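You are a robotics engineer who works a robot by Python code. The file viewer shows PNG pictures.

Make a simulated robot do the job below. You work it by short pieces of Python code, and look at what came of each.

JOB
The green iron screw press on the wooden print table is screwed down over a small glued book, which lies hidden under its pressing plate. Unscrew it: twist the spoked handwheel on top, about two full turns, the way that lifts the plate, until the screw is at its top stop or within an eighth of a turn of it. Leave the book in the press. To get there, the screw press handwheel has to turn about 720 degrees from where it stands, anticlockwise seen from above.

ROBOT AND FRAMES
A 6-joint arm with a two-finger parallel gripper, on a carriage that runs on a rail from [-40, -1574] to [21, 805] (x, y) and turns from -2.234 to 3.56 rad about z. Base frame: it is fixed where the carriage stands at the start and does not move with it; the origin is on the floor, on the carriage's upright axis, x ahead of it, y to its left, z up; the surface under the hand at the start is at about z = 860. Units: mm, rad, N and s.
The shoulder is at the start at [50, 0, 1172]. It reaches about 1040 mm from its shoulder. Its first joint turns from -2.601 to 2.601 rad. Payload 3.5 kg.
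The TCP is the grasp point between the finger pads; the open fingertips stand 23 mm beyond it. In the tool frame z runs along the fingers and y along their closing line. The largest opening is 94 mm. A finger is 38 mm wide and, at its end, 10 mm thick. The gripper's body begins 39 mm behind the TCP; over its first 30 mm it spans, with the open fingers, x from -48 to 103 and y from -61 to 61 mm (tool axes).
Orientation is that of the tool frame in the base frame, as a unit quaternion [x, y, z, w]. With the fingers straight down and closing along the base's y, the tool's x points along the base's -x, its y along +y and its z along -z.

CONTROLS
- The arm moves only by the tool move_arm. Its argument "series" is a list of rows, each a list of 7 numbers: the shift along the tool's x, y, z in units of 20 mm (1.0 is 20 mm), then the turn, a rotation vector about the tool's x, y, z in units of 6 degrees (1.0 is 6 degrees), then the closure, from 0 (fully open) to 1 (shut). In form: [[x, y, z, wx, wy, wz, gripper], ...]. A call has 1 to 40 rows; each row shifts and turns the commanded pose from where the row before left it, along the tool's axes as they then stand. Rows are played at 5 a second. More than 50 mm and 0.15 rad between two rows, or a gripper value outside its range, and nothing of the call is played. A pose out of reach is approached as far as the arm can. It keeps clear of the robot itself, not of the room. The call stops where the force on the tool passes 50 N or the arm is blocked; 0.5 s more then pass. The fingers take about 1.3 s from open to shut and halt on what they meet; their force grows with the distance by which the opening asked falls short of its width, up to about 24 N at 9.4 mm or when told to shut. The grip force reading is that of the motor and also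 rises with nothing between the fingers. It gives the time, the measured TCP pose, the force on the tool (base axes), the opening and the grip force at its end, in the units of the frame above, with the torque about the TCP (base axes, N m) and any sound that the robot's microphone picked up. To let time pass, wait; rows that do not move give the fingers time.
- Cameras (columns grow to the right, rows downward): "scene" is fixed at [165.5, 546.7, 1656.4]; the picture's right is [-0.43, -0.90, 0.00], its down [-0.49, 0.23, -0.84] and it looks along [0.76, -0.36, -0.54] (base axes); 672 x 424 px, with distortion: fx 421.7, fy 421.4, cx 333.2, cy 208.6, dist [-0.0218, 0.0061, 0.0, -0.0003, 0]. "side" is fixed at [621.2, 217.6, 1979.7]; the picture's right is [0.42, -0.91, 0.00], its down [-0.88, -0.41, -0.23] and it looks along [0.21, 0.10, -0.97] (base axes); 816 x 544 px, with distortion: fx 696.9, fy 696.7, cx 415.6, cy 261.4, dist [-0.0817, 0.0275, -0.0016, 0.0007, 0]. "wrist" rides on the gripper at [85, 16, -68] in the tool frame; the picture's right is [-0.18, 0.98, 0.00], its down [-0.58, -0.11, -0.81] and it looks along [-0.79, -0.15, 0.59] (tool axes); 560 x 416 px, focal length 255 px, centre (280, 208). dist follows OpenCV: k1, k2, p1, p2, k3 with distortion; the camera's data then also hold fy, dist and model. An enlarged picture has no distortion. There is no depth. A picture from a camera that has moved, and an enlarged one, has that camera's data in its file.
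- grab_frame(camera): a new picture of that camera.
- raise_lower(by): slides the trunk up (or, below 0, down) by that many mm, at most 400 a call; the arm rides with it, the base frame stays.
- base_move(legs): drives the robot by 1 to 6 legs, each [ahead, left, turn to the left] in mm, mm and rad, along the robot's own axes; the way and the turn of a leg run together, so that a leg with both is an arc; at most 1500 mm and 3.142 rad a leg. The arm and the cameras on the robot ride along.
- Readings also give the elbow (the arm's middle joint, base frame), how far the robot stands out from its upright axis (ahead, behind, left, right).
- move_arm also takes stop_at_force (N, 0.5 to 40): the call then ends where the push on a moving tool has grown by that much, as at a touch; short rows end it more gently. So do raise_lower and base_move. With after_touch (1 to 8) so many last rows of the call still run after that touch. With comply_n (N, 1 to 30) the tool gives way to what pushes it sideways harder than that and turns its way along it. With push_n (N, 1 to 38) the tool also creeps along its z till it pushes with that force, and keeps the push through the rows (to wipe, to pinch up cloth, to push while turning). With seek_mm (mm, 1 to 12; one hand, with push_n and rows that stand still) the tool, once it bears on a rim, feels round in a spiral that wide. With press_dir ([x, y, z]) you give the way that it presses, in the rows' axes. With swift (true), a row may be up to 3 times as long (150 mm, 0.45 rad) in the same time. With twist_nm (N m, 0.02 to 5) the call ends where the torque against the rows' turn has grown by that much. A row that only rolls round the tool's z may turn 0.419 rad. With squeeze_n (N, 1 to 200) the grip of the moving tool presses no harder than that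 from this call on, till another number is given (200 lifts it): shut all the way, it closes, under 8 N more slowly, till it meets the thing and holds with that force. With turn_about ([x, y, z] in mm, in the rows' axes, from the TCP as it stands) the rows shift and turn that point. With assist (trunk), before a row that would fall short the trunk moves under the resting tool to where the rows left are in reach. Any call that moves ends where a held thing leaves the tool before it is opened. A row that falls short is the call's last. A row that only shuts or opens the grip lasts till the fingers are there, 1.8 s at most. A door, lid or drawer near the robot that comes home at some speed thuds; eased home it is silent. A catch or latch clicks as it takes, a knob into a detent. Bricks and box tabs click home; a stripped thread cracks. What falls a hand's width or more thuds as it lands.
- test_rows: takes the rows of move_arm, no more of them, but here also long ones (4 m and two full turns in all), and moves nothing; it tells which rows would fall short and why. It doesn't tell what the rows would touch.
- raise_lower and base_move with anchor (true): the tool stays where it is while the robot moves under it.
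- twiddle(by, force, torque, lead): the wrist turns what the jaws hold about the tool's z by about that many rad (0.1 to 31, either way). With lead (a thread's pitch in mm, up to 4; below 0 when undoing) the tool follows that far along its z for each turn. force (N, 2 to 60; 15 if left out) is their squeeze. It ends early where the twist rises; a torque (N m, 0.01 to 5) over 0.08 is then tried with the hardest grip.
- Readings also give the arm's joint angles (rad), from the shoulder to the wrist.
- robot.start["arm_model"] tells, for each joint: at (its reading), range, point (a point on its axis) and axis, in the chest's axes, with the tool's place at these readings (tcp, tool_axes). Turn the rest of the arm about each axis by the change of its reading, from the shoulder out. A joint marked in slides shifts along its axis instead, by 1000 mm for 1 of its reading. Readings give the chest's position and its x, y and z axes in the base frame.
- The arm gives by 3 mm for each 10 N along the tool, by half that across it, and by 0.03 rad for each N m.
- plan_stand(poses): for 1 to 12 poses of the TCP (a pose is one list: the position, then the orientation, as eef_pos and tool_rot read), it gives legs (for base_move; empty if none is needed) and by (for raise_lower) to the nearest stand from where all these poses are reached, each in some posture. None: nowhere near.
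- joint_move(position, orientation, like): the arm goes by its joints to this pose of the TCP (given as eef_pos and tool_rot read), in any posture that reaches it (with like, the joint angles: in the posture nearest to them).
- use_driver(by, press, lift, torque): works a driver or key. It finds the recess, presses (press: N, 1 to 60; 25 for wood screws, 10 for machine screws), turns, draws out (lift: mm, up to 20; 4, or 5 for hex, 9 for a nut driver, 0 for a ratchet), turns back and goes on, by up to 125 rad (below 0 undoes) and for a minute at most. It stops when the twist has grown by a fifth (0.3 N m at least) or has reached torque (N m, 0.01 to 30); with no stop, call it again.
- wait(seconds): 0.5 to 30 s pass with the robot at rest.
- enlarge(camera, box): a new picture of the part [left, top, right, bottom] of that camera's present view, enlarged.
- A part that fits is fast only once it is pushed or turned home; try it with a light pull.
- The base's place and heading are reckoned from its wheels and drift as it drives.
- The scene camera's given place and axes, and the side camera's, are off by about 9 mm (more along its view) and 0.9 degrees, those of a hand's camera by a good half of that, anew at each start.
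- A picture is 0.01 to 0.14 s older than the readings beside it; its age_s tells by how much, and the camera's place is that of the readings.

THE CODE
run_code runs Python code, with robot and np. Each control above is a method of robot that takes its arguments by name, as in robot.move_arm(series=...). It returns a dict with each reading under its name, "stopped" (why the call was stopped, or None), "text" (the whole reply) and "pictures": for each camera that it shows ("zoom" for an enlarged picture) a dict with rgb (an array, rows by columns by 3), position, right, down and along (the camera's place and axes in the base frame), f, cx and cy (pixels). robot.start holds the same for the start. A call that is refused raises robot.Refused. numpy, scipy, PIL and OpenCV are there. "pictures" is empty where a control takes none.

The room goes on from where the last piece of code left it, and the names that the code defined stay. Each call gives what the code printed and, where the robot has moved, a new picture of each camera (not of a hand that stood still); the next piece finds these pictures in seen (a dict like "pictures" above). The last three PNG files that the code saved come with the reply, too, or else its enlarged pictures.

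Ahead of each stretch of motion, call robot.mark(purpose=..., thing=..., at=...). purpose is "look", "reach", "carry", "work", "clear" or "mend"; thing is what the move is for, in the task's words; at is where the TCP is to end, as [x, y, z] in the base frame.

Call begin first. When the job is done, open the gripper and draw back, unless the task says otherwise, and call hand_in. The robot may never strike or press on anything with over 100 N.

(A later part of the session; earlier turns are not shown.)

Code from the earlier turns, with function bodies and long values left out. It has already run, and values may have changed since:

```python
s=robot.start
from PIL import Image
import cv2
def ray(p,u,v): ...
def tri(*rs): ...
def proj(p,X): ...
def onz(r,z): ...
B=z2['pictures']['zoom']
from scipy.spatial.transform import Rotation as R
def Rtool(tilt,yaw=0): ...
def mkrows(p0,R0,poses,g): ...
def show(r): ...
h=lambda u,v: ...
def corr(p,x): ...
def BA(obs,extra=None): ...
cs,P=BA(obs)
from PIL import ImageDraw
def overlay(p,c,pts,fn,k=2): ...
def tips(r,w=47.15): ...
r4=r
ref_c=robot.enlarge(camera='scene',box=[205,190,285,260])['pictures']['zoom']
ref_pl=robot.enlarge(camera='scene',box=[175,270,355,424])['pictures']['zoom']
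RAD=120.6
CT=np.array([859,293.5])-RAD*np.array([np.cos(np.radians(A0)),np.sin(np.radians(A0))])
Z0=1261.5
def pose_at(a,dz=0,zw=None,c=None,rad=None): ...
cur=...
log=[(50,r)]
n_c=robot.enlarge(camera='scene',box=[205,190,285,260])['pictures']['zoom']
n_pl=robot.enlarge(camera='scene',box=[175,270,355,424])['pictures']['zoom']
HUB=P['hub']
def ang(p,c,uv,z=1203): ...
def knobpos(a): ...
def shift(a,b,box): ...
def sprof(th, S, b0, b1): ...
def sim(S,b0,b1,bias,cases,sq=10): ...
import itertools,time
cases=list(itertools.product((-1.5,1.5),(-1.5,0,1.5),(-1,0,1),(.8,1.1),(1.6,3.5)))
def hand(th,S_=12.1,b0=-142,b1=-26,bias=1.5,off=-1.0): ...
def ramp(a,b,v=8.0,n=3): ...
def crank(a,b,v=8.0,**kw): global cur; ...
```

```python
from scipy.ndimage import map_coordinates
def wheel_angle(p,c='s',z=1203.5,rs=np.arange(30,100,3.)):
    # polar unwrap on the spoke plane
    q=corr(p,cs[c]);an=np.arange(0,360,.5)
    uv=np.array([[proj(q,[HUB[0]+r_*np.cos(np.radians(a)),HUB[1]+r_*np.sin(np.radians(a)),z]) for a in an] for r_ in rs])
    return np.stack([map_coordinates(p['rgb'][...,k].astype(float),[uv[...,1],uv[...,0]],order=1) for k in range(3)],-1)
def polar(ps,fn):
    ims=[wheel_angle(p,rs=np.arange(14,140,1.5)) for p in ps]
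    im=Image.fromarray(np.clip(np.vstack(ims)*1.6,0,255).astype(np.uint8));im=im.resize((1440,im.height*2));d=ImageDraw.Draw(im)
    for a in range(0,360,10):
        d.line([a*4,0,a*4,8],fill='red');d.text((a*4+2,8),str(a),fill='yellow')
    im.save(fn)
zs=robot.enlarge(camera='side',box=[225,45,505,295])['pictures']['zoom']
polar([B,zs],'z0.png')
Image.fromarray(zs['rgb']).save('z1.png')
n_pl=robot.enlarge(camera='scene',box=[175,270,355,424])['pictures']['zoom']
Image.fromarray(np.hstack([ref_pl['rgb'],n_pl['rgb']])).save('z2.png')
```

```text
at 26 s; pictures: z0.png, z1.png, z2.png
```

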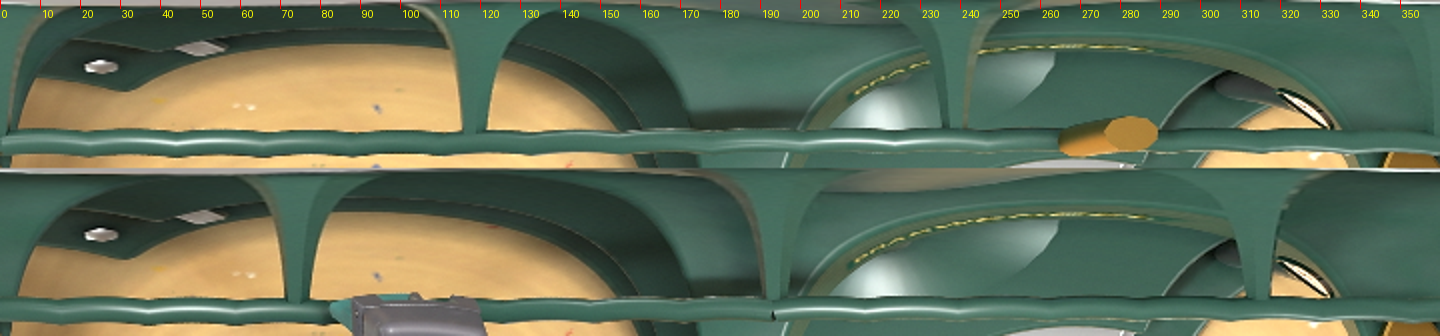

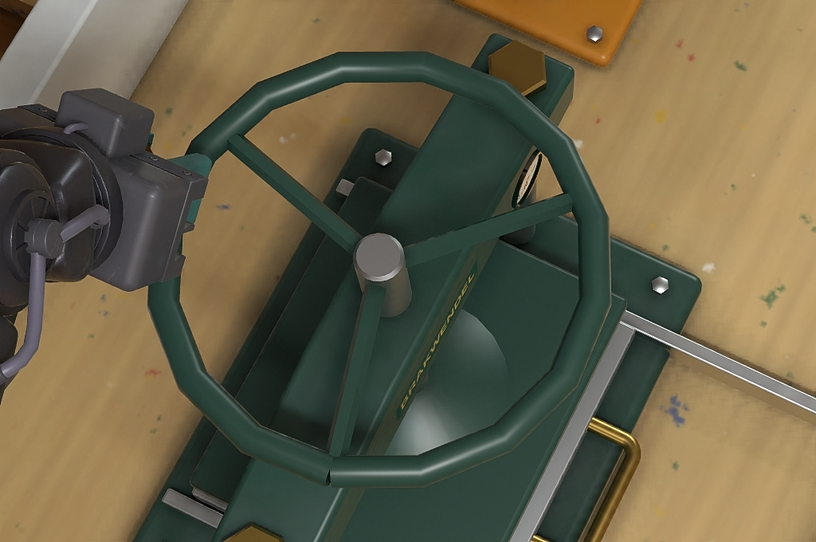

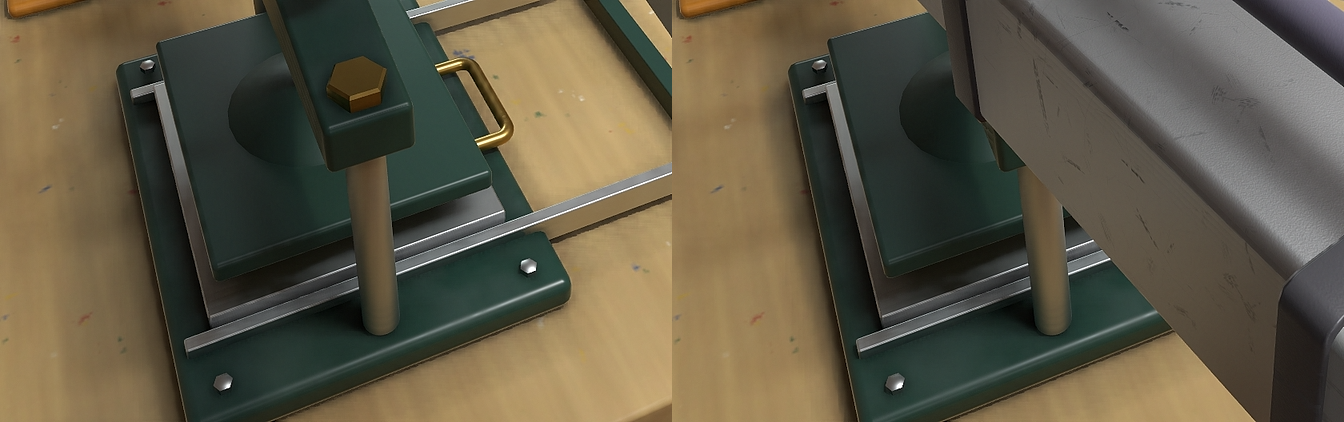

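```python
print('plate',shift(ref_pl,n_pl,(205,245,250,282)))
hand.__defaults__=(12.1,-142,-26,2.5,-1.0)
r=crank(105,395)
zs=robot.enlarge(camera='side',box=[225,45,505,295])['pictures']['zoom']
polar([B,zs],'z0.png')
```

```text
plate (array([-0.77, -3.23], dtype=float32), 0.945)
40 every row is in reach
{'stopped': None, 'time': 34.4, 'eef_pos': [971.9, 477.4, 1264.0], 'tool_rot': [0.0, 0.959, 0.0, 0.284], 'force': [-2.9, -7.6, 19.7], 'ft_torque': [0.03, 0.09, 0.24], 'grip_width': 24.3, 'finger_force': 9.6, 'joint angles': [-0.15, 0.0, 0.215, 0.215, -0.093, -1.004, 0.169], 'elbow': [781.7, 463.5, 1404.9], "joints allow a turn about the tool's z of": [2.793, -3.142], 'trunk travel left (down, up)': [-931.0, 39.0], 'robot x, y, heading': [13.8, 361.0, -0.004], 'chest position': [5.8, 358.0, 1406.4]}
aim [ 974.46748558  481.78629626 1261.5       ]
at 34 s; pictures: scene, wrist, side, z0.png
```

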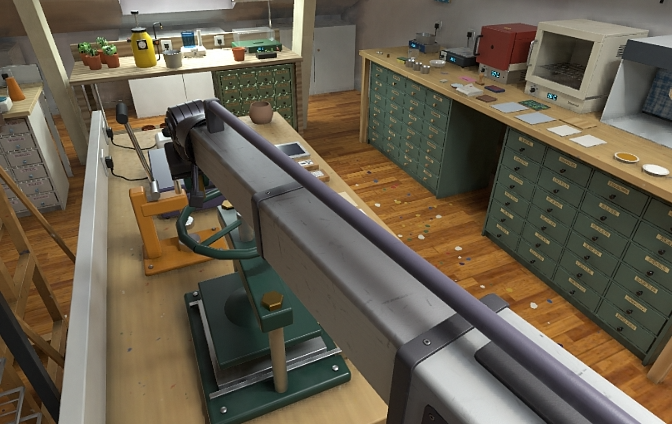

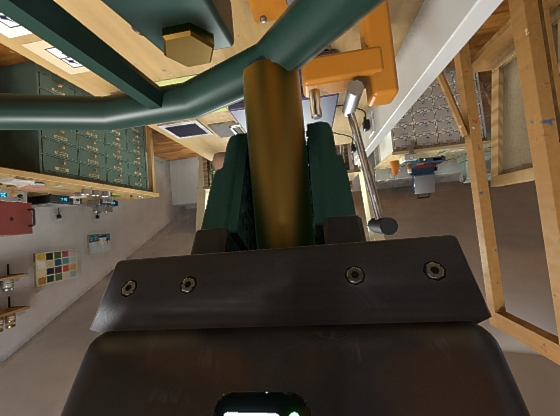

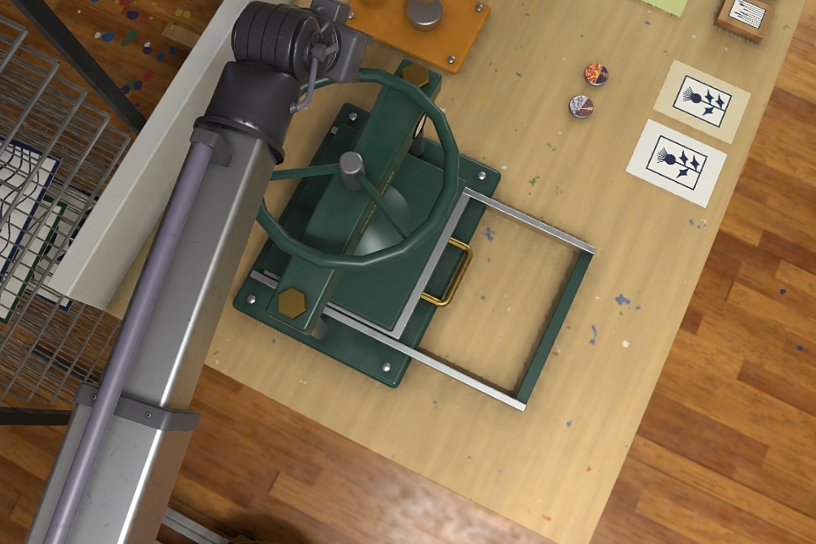

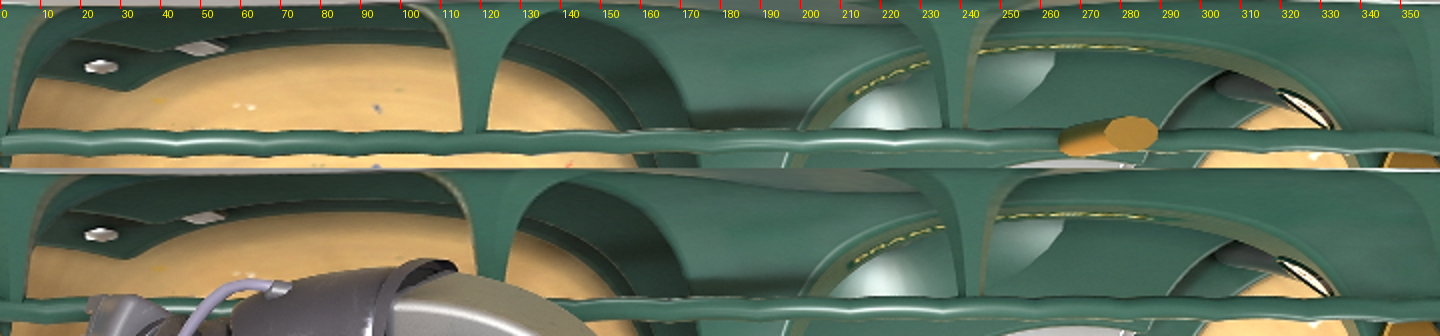

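```python
r=crank(395,600)
zs=robot.enlarge(camera='side',box=[225,45,505,295])['pictures']['zoom']
polar([B,zs],'z0.png')
```

```text
29 every row is in reach
{'stopped': None, 'time': 38.6, 'eef_pos': [733.4, 438.4, 1262.1], 'tool_rot': [-0.002, 0.959, 0.0, 0.283], 'force': [-0.3, 0.6, -4.9], 'ft_torque': [0.03, 0.07, 0.17], 'grip_width': 24.3, 'finger_force': 9.5, 'joint angles': [-0.141, 0.0, 0.093, 0.093, -0.087, -1.004, 0.161], 'elbow': [539.9, 425.5, 1406.6], 'out of reach, approached as far as the arm can': "row 19 (row 19: the arm can't take that pose from this posture; short by 9.0 mm and 0.0 rad)", "joints allow a turn about the tool's z of": [2.793, -3.142], 'trunk travel left (down, up)': [-931.0, 39.0], 'robot x, y, heading': [13.8, 361.1, -0.004], 'chest position': [10.1, 358.5, 1406.8]}
aim [ 795.76740421  311.76931894 1261.5       ]
at 39 s; pictures: scene, wrist, side, z0.png
```

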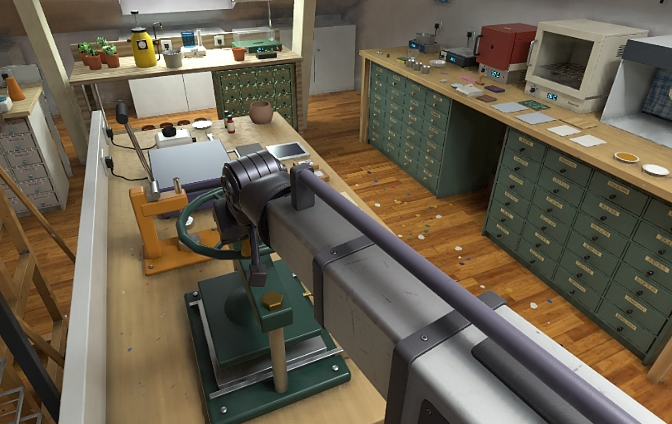

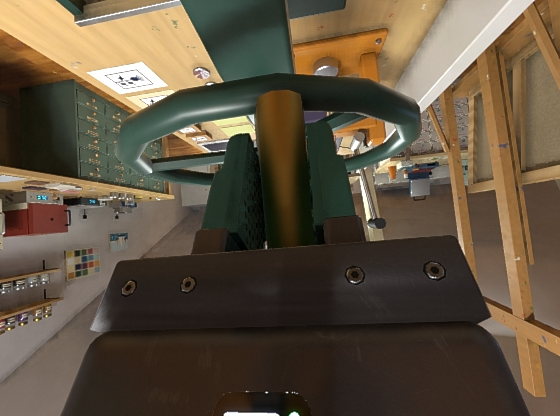

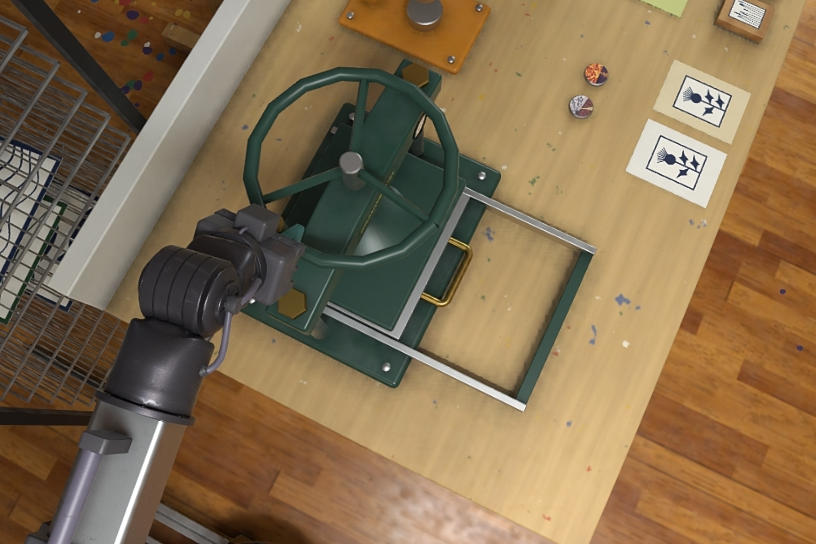

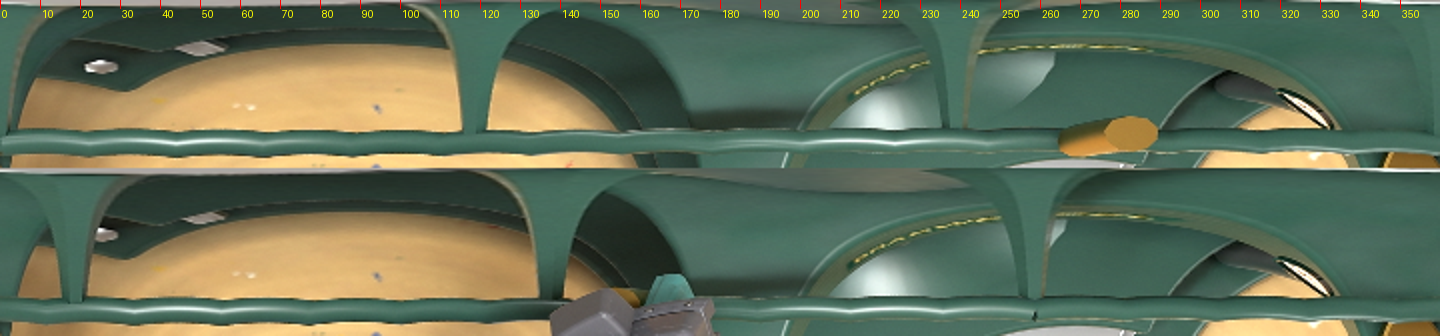

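```python
an=ramp(395,600)
for k in(17,18,19): print(k+1,round(an[k],1),hand(an[k])[0])
am=s['arm_model']
def FK(q):
    p=np.array(am['tcp'],float);M=np.array(am['tool_axes'],float).T
    for i in reversed(range(7)):
        ax=np.array(am['axis'][i],float);dq=q[i]-am['at'][i]
        if am['slides'][i]: p=p+ax*1000*dq
        else:
            Q=R.from_rotvec(ax*dq);o=np.array(am['point'][i]);p=o+Q.apply(p-o);M=Q.as_matrix()@M
    return p,R.from_matrix(M)
for a,rr in [(0,r4)]+log:
    p,Q=FK(rr['joint angles'])
    print(a,np.round(p+[9,360,1406.4],1),rr['eef_pos'],np.round(np.degrees((Q*Rtool(33).inv()).as_rotvec()),2),np.round(np.degrees((R.from_quat(rr['tool_rot'])*Rtool(33).inv()).as_rotvec()),2))
p0=np.array(r['eef_pos'])
for dvec in ([250,0,0],[0,-400,0],[0,400,0]):
    print(dvec,robot.test_rows(series=mkrows(p0,Rtool(33),[(p0+np.array(dvec)*k/10,Rtool(33)) for k in range(1,11)],1))['text'])
```

```text
18 525.1 [ 734.93487579  444.42196319 1261.5       ]
19 533.0 [ 731.78162294  428.47903142 1261.5       ]
20 540.9 [ 730.89150472  412.26322689 1261.5       ]
0 [ 858.9  298.6 1261.5] [859.4, 293.4, 1262.0] [-0.02  0.38  0.23] [ 0.03  0.12 -0.11]
50 [ 954.2  336.5 1262.2] [953.3, 327.7, 1263.8] [-0.04 -0.03  0.92] [0.06 0.12 0.61]
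105 [ 830.9  534.3 1262.3] [833.7, 530.7, 1261.7] [-0.01 -0.12  0.35] [ 0.  -0.1  0. ]
395 [ 972.9  484.4 1261.9] [971.9, 477.4, 1264.0] [-0.1   0.14  0.44] [0.   0.01 0.  ]
600 [ 732.3  442.8 1261.8] [733.4, 438.4, 1262.1] [-0.01  0.19  0.31] [-0.07  0.12  0.22]
[250, 0, 0] would fall short: row 5 (row 5: the arm can't take that pose from this posture; short by 16.0 mm and 0.0 rad; no clear posture reaches the last pose from here; with assist the robot looks for a place from which the rows are in reach)
[0, -400, 0] would fall short: row 5 (row 5: the arm can't take that pose from this posture; short by 40.0 mm and 0.0 rad; no clear posture reaches the last pose from here; with assist the robot looks for a place from which the rows are in reach)
[0, 400, 0] would fall short: row 5 (row 5: the arm can't take that pose from this posture; short by 40.0 mm and 0.0 rad; no clear posture reaches the last pose from here; with assist the robot looks for a place from which the rows are in reach)
at 39 s; pictures: scene, wrist, side
```

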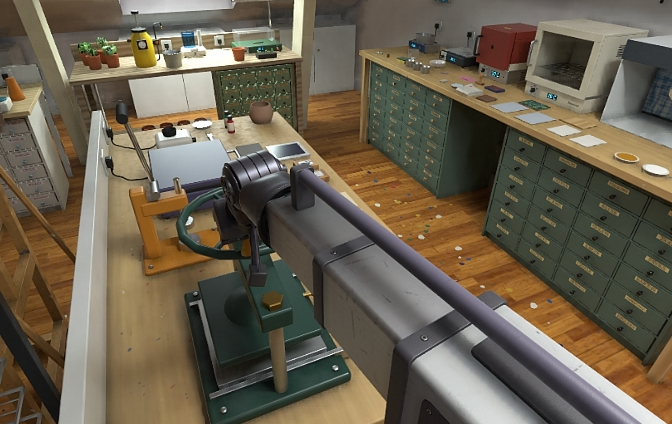

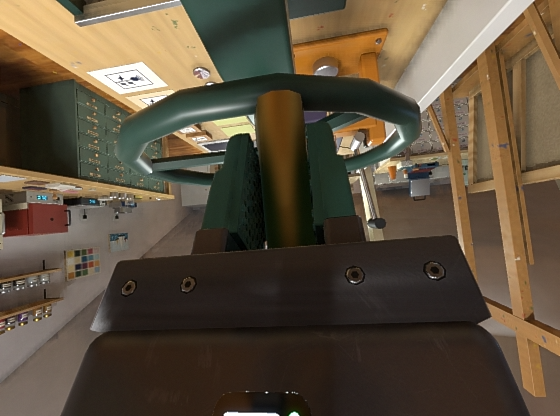

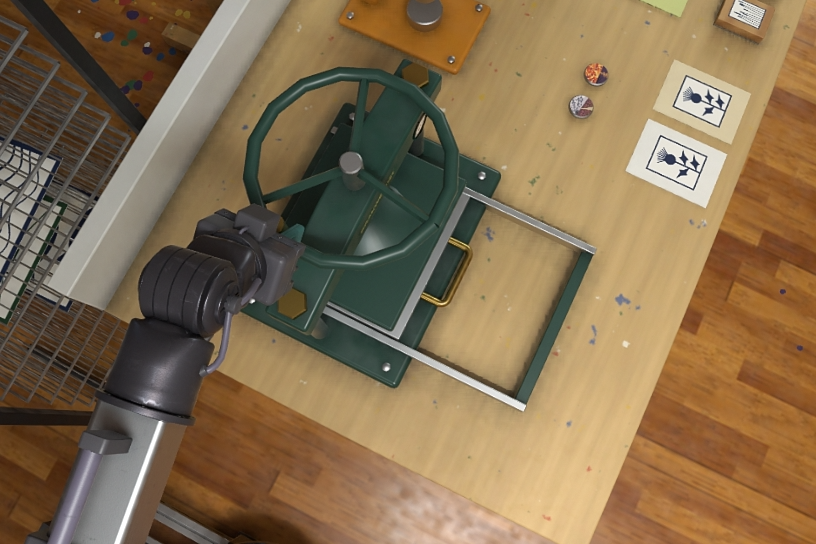

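```python
for dz in(-3,-2,-1.5,-1,-.5,0,.5,1,1.5,2,3):
    out=[]
    for dvec in ([250,0,0],[0,-300,0]):
        t=robot.test_rows(series=mkrows(p0,Rtool(33),[(p0+[0,0,dz]+np.array(dvec)*k/15,Rtool(33)) for k in range(1,16)],1))['text']
        out.append(t[:32])
    print(dz,out)
```

```text
-3 ['would fall short: row 1, 5 (row ', 'would fall short: row 1, 5 (row ']
-2 ['would fall short: row 2, 9 (row ', 'would fall short: row 2, 9 (row ']
-1.5 ['would fall short: row 3 (row 3: ', 'would fall short: row 3 (row 3: ']
-1 ['would fall short: row 3 (row 3: ', 'would fall short: row 3 (row 3: ']
-0.5 ['would fall short: row 4 (row 4: ', 'would fall short: row 4 (row 4: ']
0 ['would fall short: row 5 (row 5: ', 'would fall short: row 5 (row 5: ']
0.5 ['would fall short: row 5 (row 5: ', 'would fall short: row 5 (row 5: ']
1 ['every row is in reach', 'would fall short: row 6 (row 6: ']
1.5 ['every row is in reach', 'every row is in reach']
2 ['every row is in reach', 'every row is in reach']
3 ['every row is in reach', 'every row is in reach']
at 39 s; pictures: scene, wrist, side
```

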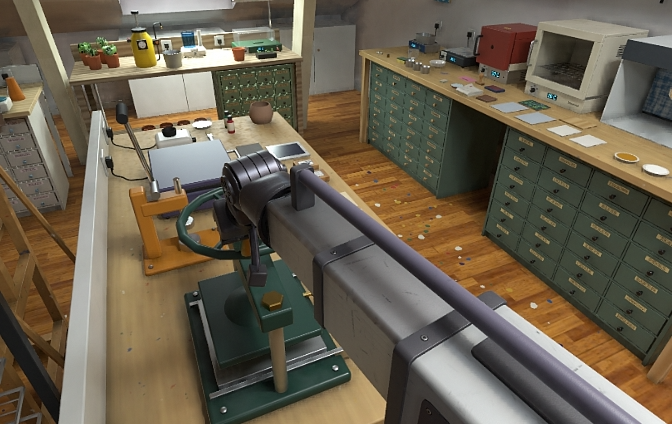

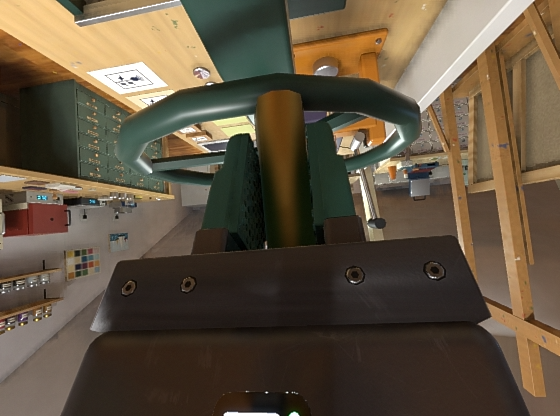

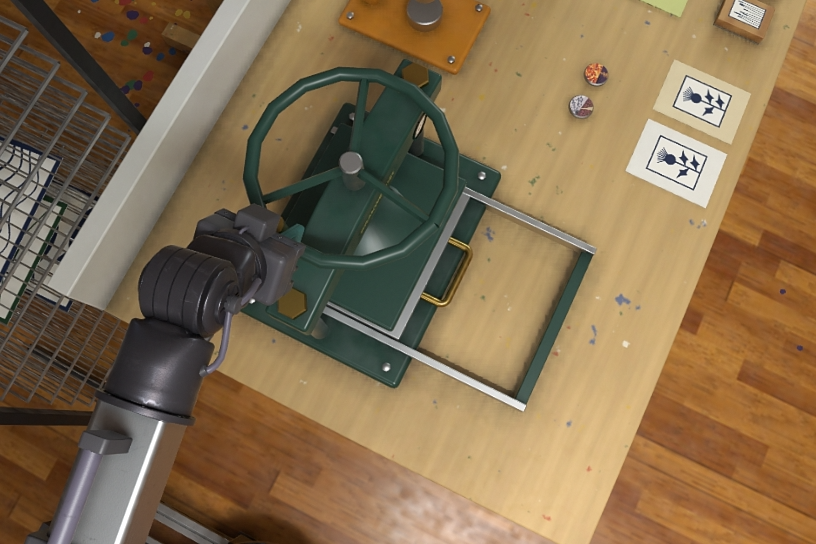

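```python
ok=[]
for dz in np.arange(1,9,.5):
    t=robot.test_rows(series=mkrows(p0,Rtool(33),[(p0+[0,0,dz]+np.array([130,-150,0])*k/20,Rtool(33)) for k in range(1,21)],1))['text']
    if 'every' in t: ok.append(dz)
print(ok);dz=float(np.clip(np.mean(ok),2,4.5))
cur=(np.array([733.5,437.5,Z0-dz]),Rtool(33))
r=crank(528.6,602)
if r and not r['stopped'] and not any('out of reach' in k for k in r) and np.linalg.norm(r['force'][:2])<10:
    poses=[hand(x) for x in np.arange(604,640.1,2)]
    rows=mkrows(*cur,poses,1)
    robot.mark(purpose='work',thing='screw press handwheel',at=[float(x) for x in hand(630)[0]])
    r=robot.move_arm(series=rows,stop_at_force=8);show(r);print(poses[-1][0])
zs=robot.enlarge(camera='side',box=[225,45,505,295])['pictures']['zoom']
polar([B,zs],'z0.png')
```

```text
[np.float64(1.0), np.float64(1.5), np.float64(2.0), np.float64(2.5), np.float64(3.0)]
13 every row is in reach
{'stopped': None, 'time': 41.5, 'eef_pos': [797.9, 308.8, 1262.0], 'tool_rot': [0.0, 0.959, 0.0, 0.285], 'force': [-5.7, -1.4, -3.2], 'ft_torque': [-0.06, -0.07, 0.07], 'grip_width': 24.3, 'finger_force': 9.7, 'joint angles': [0.073, 0.0, 0.124, 0.124, 0.049, -0.997, -0.091], 'elbow': [605.4, 315.7, 1409.9], "joints allow a turn about the tool's z of": [2.967, -2.793], 'trunk travel left (down, up)': [-931.0, 39.0], 'robot x, y, heading': [13.8, 361.1, -0.004], 'chest position': [9.2, 358.9, 1407.5]}
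aim [ 799.86637512  309.77080841 1261.5       ]
{'stopped': "stopped in row 16: the force on the tool changed by as much as was asked; the commanded pose now lies on the row's line, as far along as the tool got", 'time': 45.2, 'eef_pos': [858.9, 293.3, 1262.5], 'tool_rot': [0.001, 0.959, 0.0, 0.284], 'force': [0.4, -2.0, 6.4], 'ft_torque': [0.03, -0.04, -0.01], 'grip_width': 24.3, 'finger_force': 9.9, 'joint angles': [0.087, 0.0, 0.155, 0.155, 0.056, -0.998, -0.105], 'elbow': [667.3, 301.9, 1408.2], "joints allow a turn about the tool's z of": [2.967, -2.793], 'trunk travel left (down, up)': [-932.0, 38.0], 'robot x, y, heading': [13.8, 361.1, -0.004], 'chest position': [9.0, 358.7, 1407.7], 'stopped in row 16': "the force on the tool changed by as much as was asked; the commanded pose now lies on the row's line, as far along as the tool got"}
[ 885.35420202  297.7411235  1261.5       ]
at 45 s; pictures: scene, wrist, side, z0.png
```

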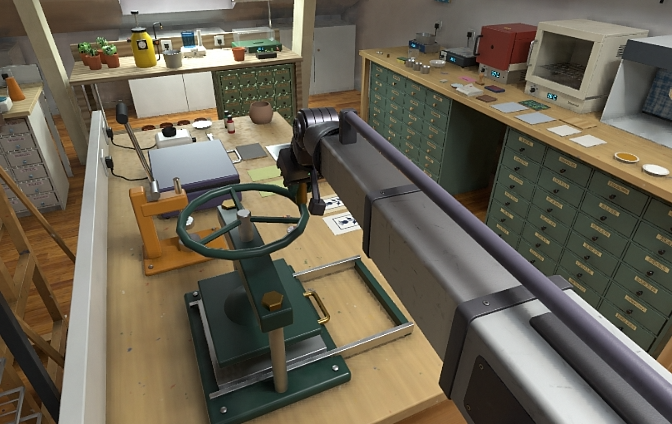

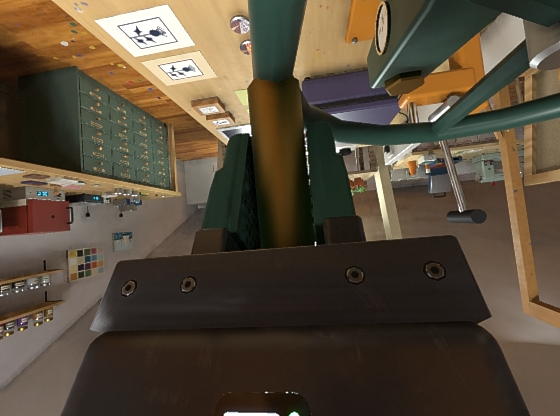

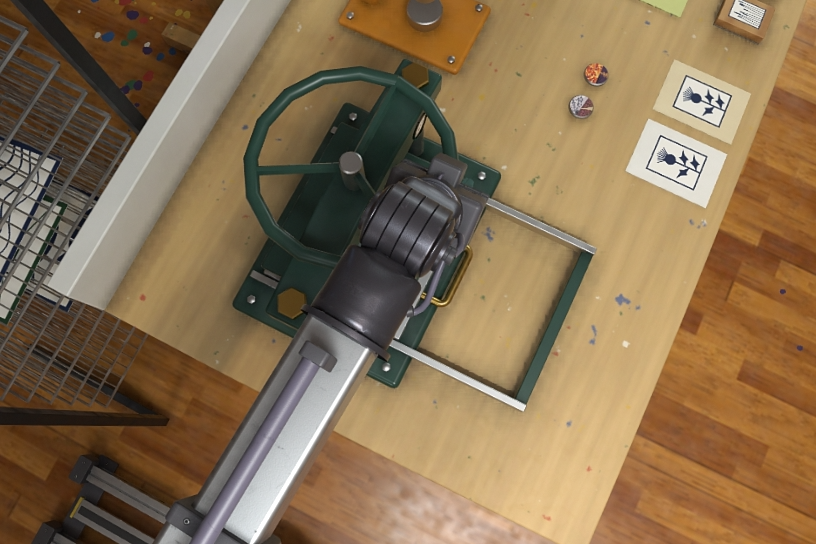

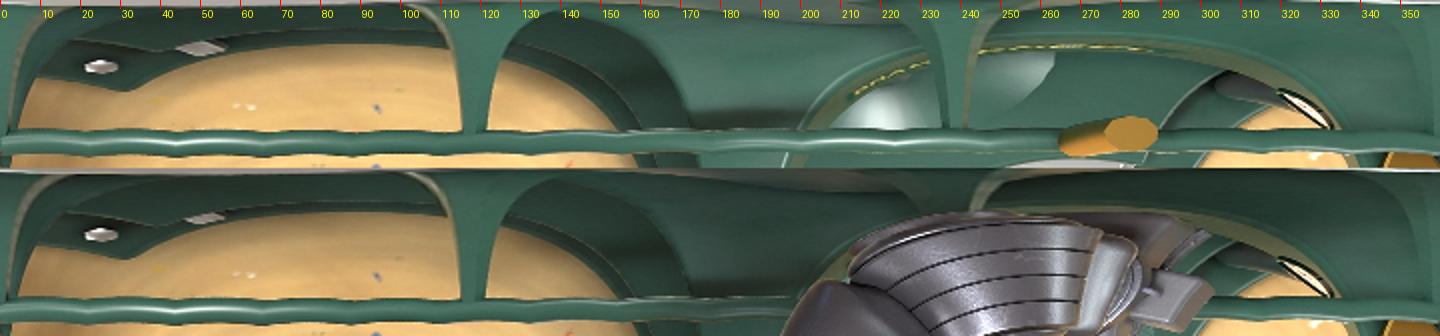

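```python
p0=np.array(r['eef_pos']);E=p0+[-200,0,0]
N=12;poses=[(p0,Rtool(33))];g=[0.5]
for k in range(1,N+1):
    u=k/N;e=u*u*(3-2*u);poses.append((p0+(E-p0)*e,Rtool(33)));g.append(max(0,0.5-0.125*k))
rows=mkrows(p0,Rtool(33),poses,g)
t=robot.test_rows(series=rows)['text'];print(t)
if 'every' in t:
    robot.mark(purpose='clear',thing='screw press handwheel',at=[float(x) for x in E])
    r=robot.move_arm(series=rows);show(r)
    zs=robot.enlarge(camera='side',box=[225,45,505,295])['pictures']['zoom']
    polar([B,zs],'z0.png')
    n_pl=robot.enlarge(camera='scene',box=[175,270,355,424])['pictures']['zoom']
    Image.fromarray(np.hstack([ref_pl['rgb'],n_pl['rgb']])).save('z1.png')
```

```text
every row is in reach
{'stopped': None, 'time': 49.4, 'eef_pos': [660.6, 296.7, 1261.8], 'tool_rot': [0.002, 0.959, -0.001, 0.285], 'force': [0.4, 0.0, 0.7], 'ft_torque': [0.03, 0.03, -0.02], 'grip_width': 93.8, 'finger_force': 0.1, 'joint angles': [0.119, 0.0, 0.056, 0.056, 0.077, -0.998, -0.143], 'elbow': [470.9, 309.3, 1406.0], "joints allow a turn about the tool's z of": [0.0, 0.0], 'trunk travel left (down, up)': [-932.0, 38.0], 'robot x, y, heading': [13.8, 361.1, -0.004], 'chest position': [9.6, 359.2, 1407.6]}
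at 49 s; pictures: scene, wrist, side, z0.png, z1.png
```

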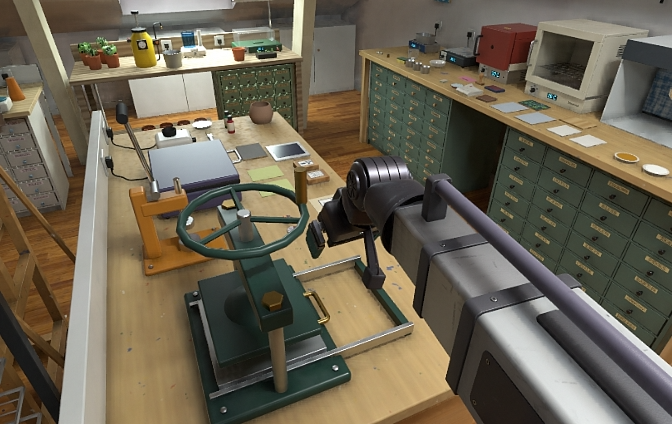

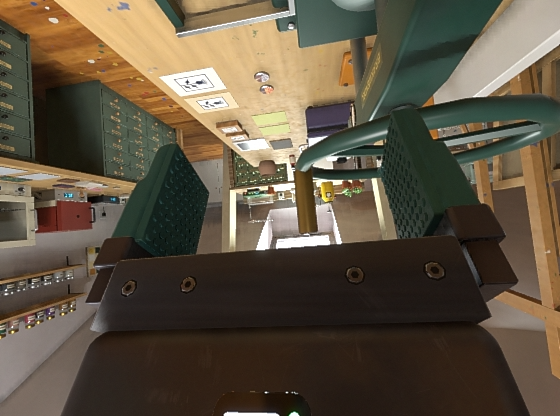

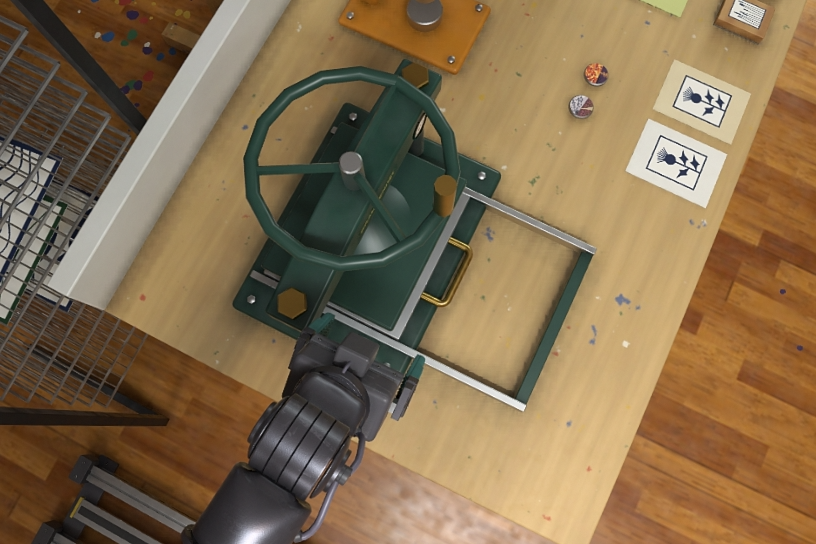

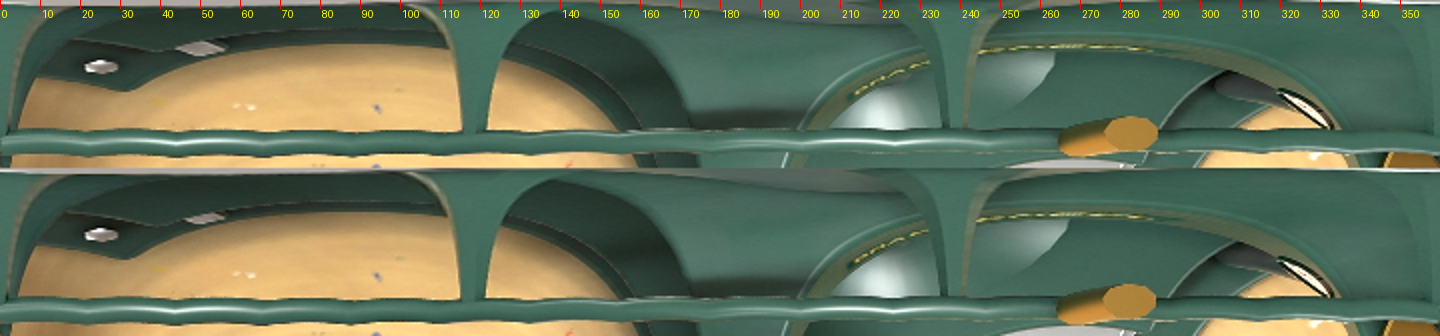

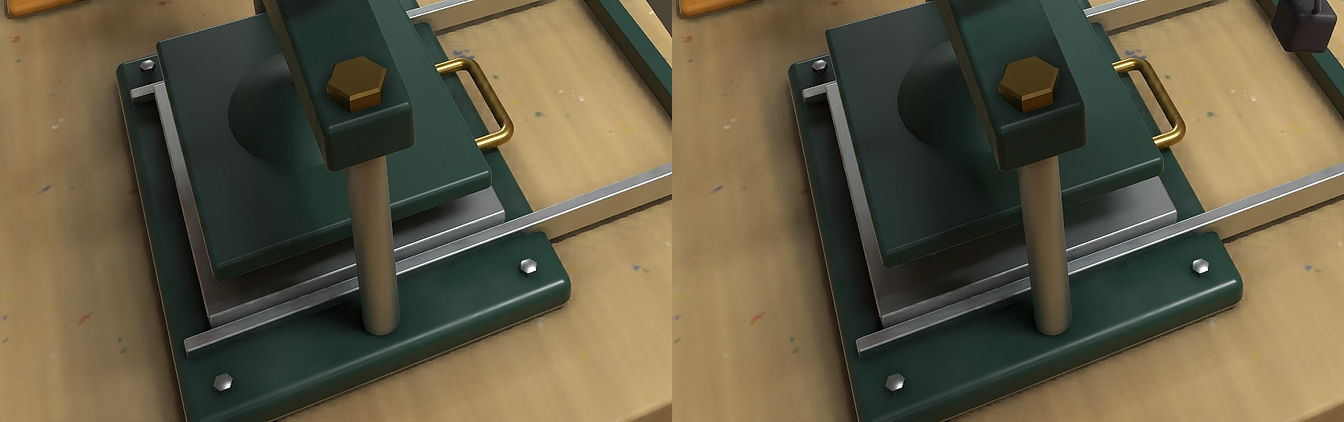

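Request:
hand_in()

```text
Handed in.
```

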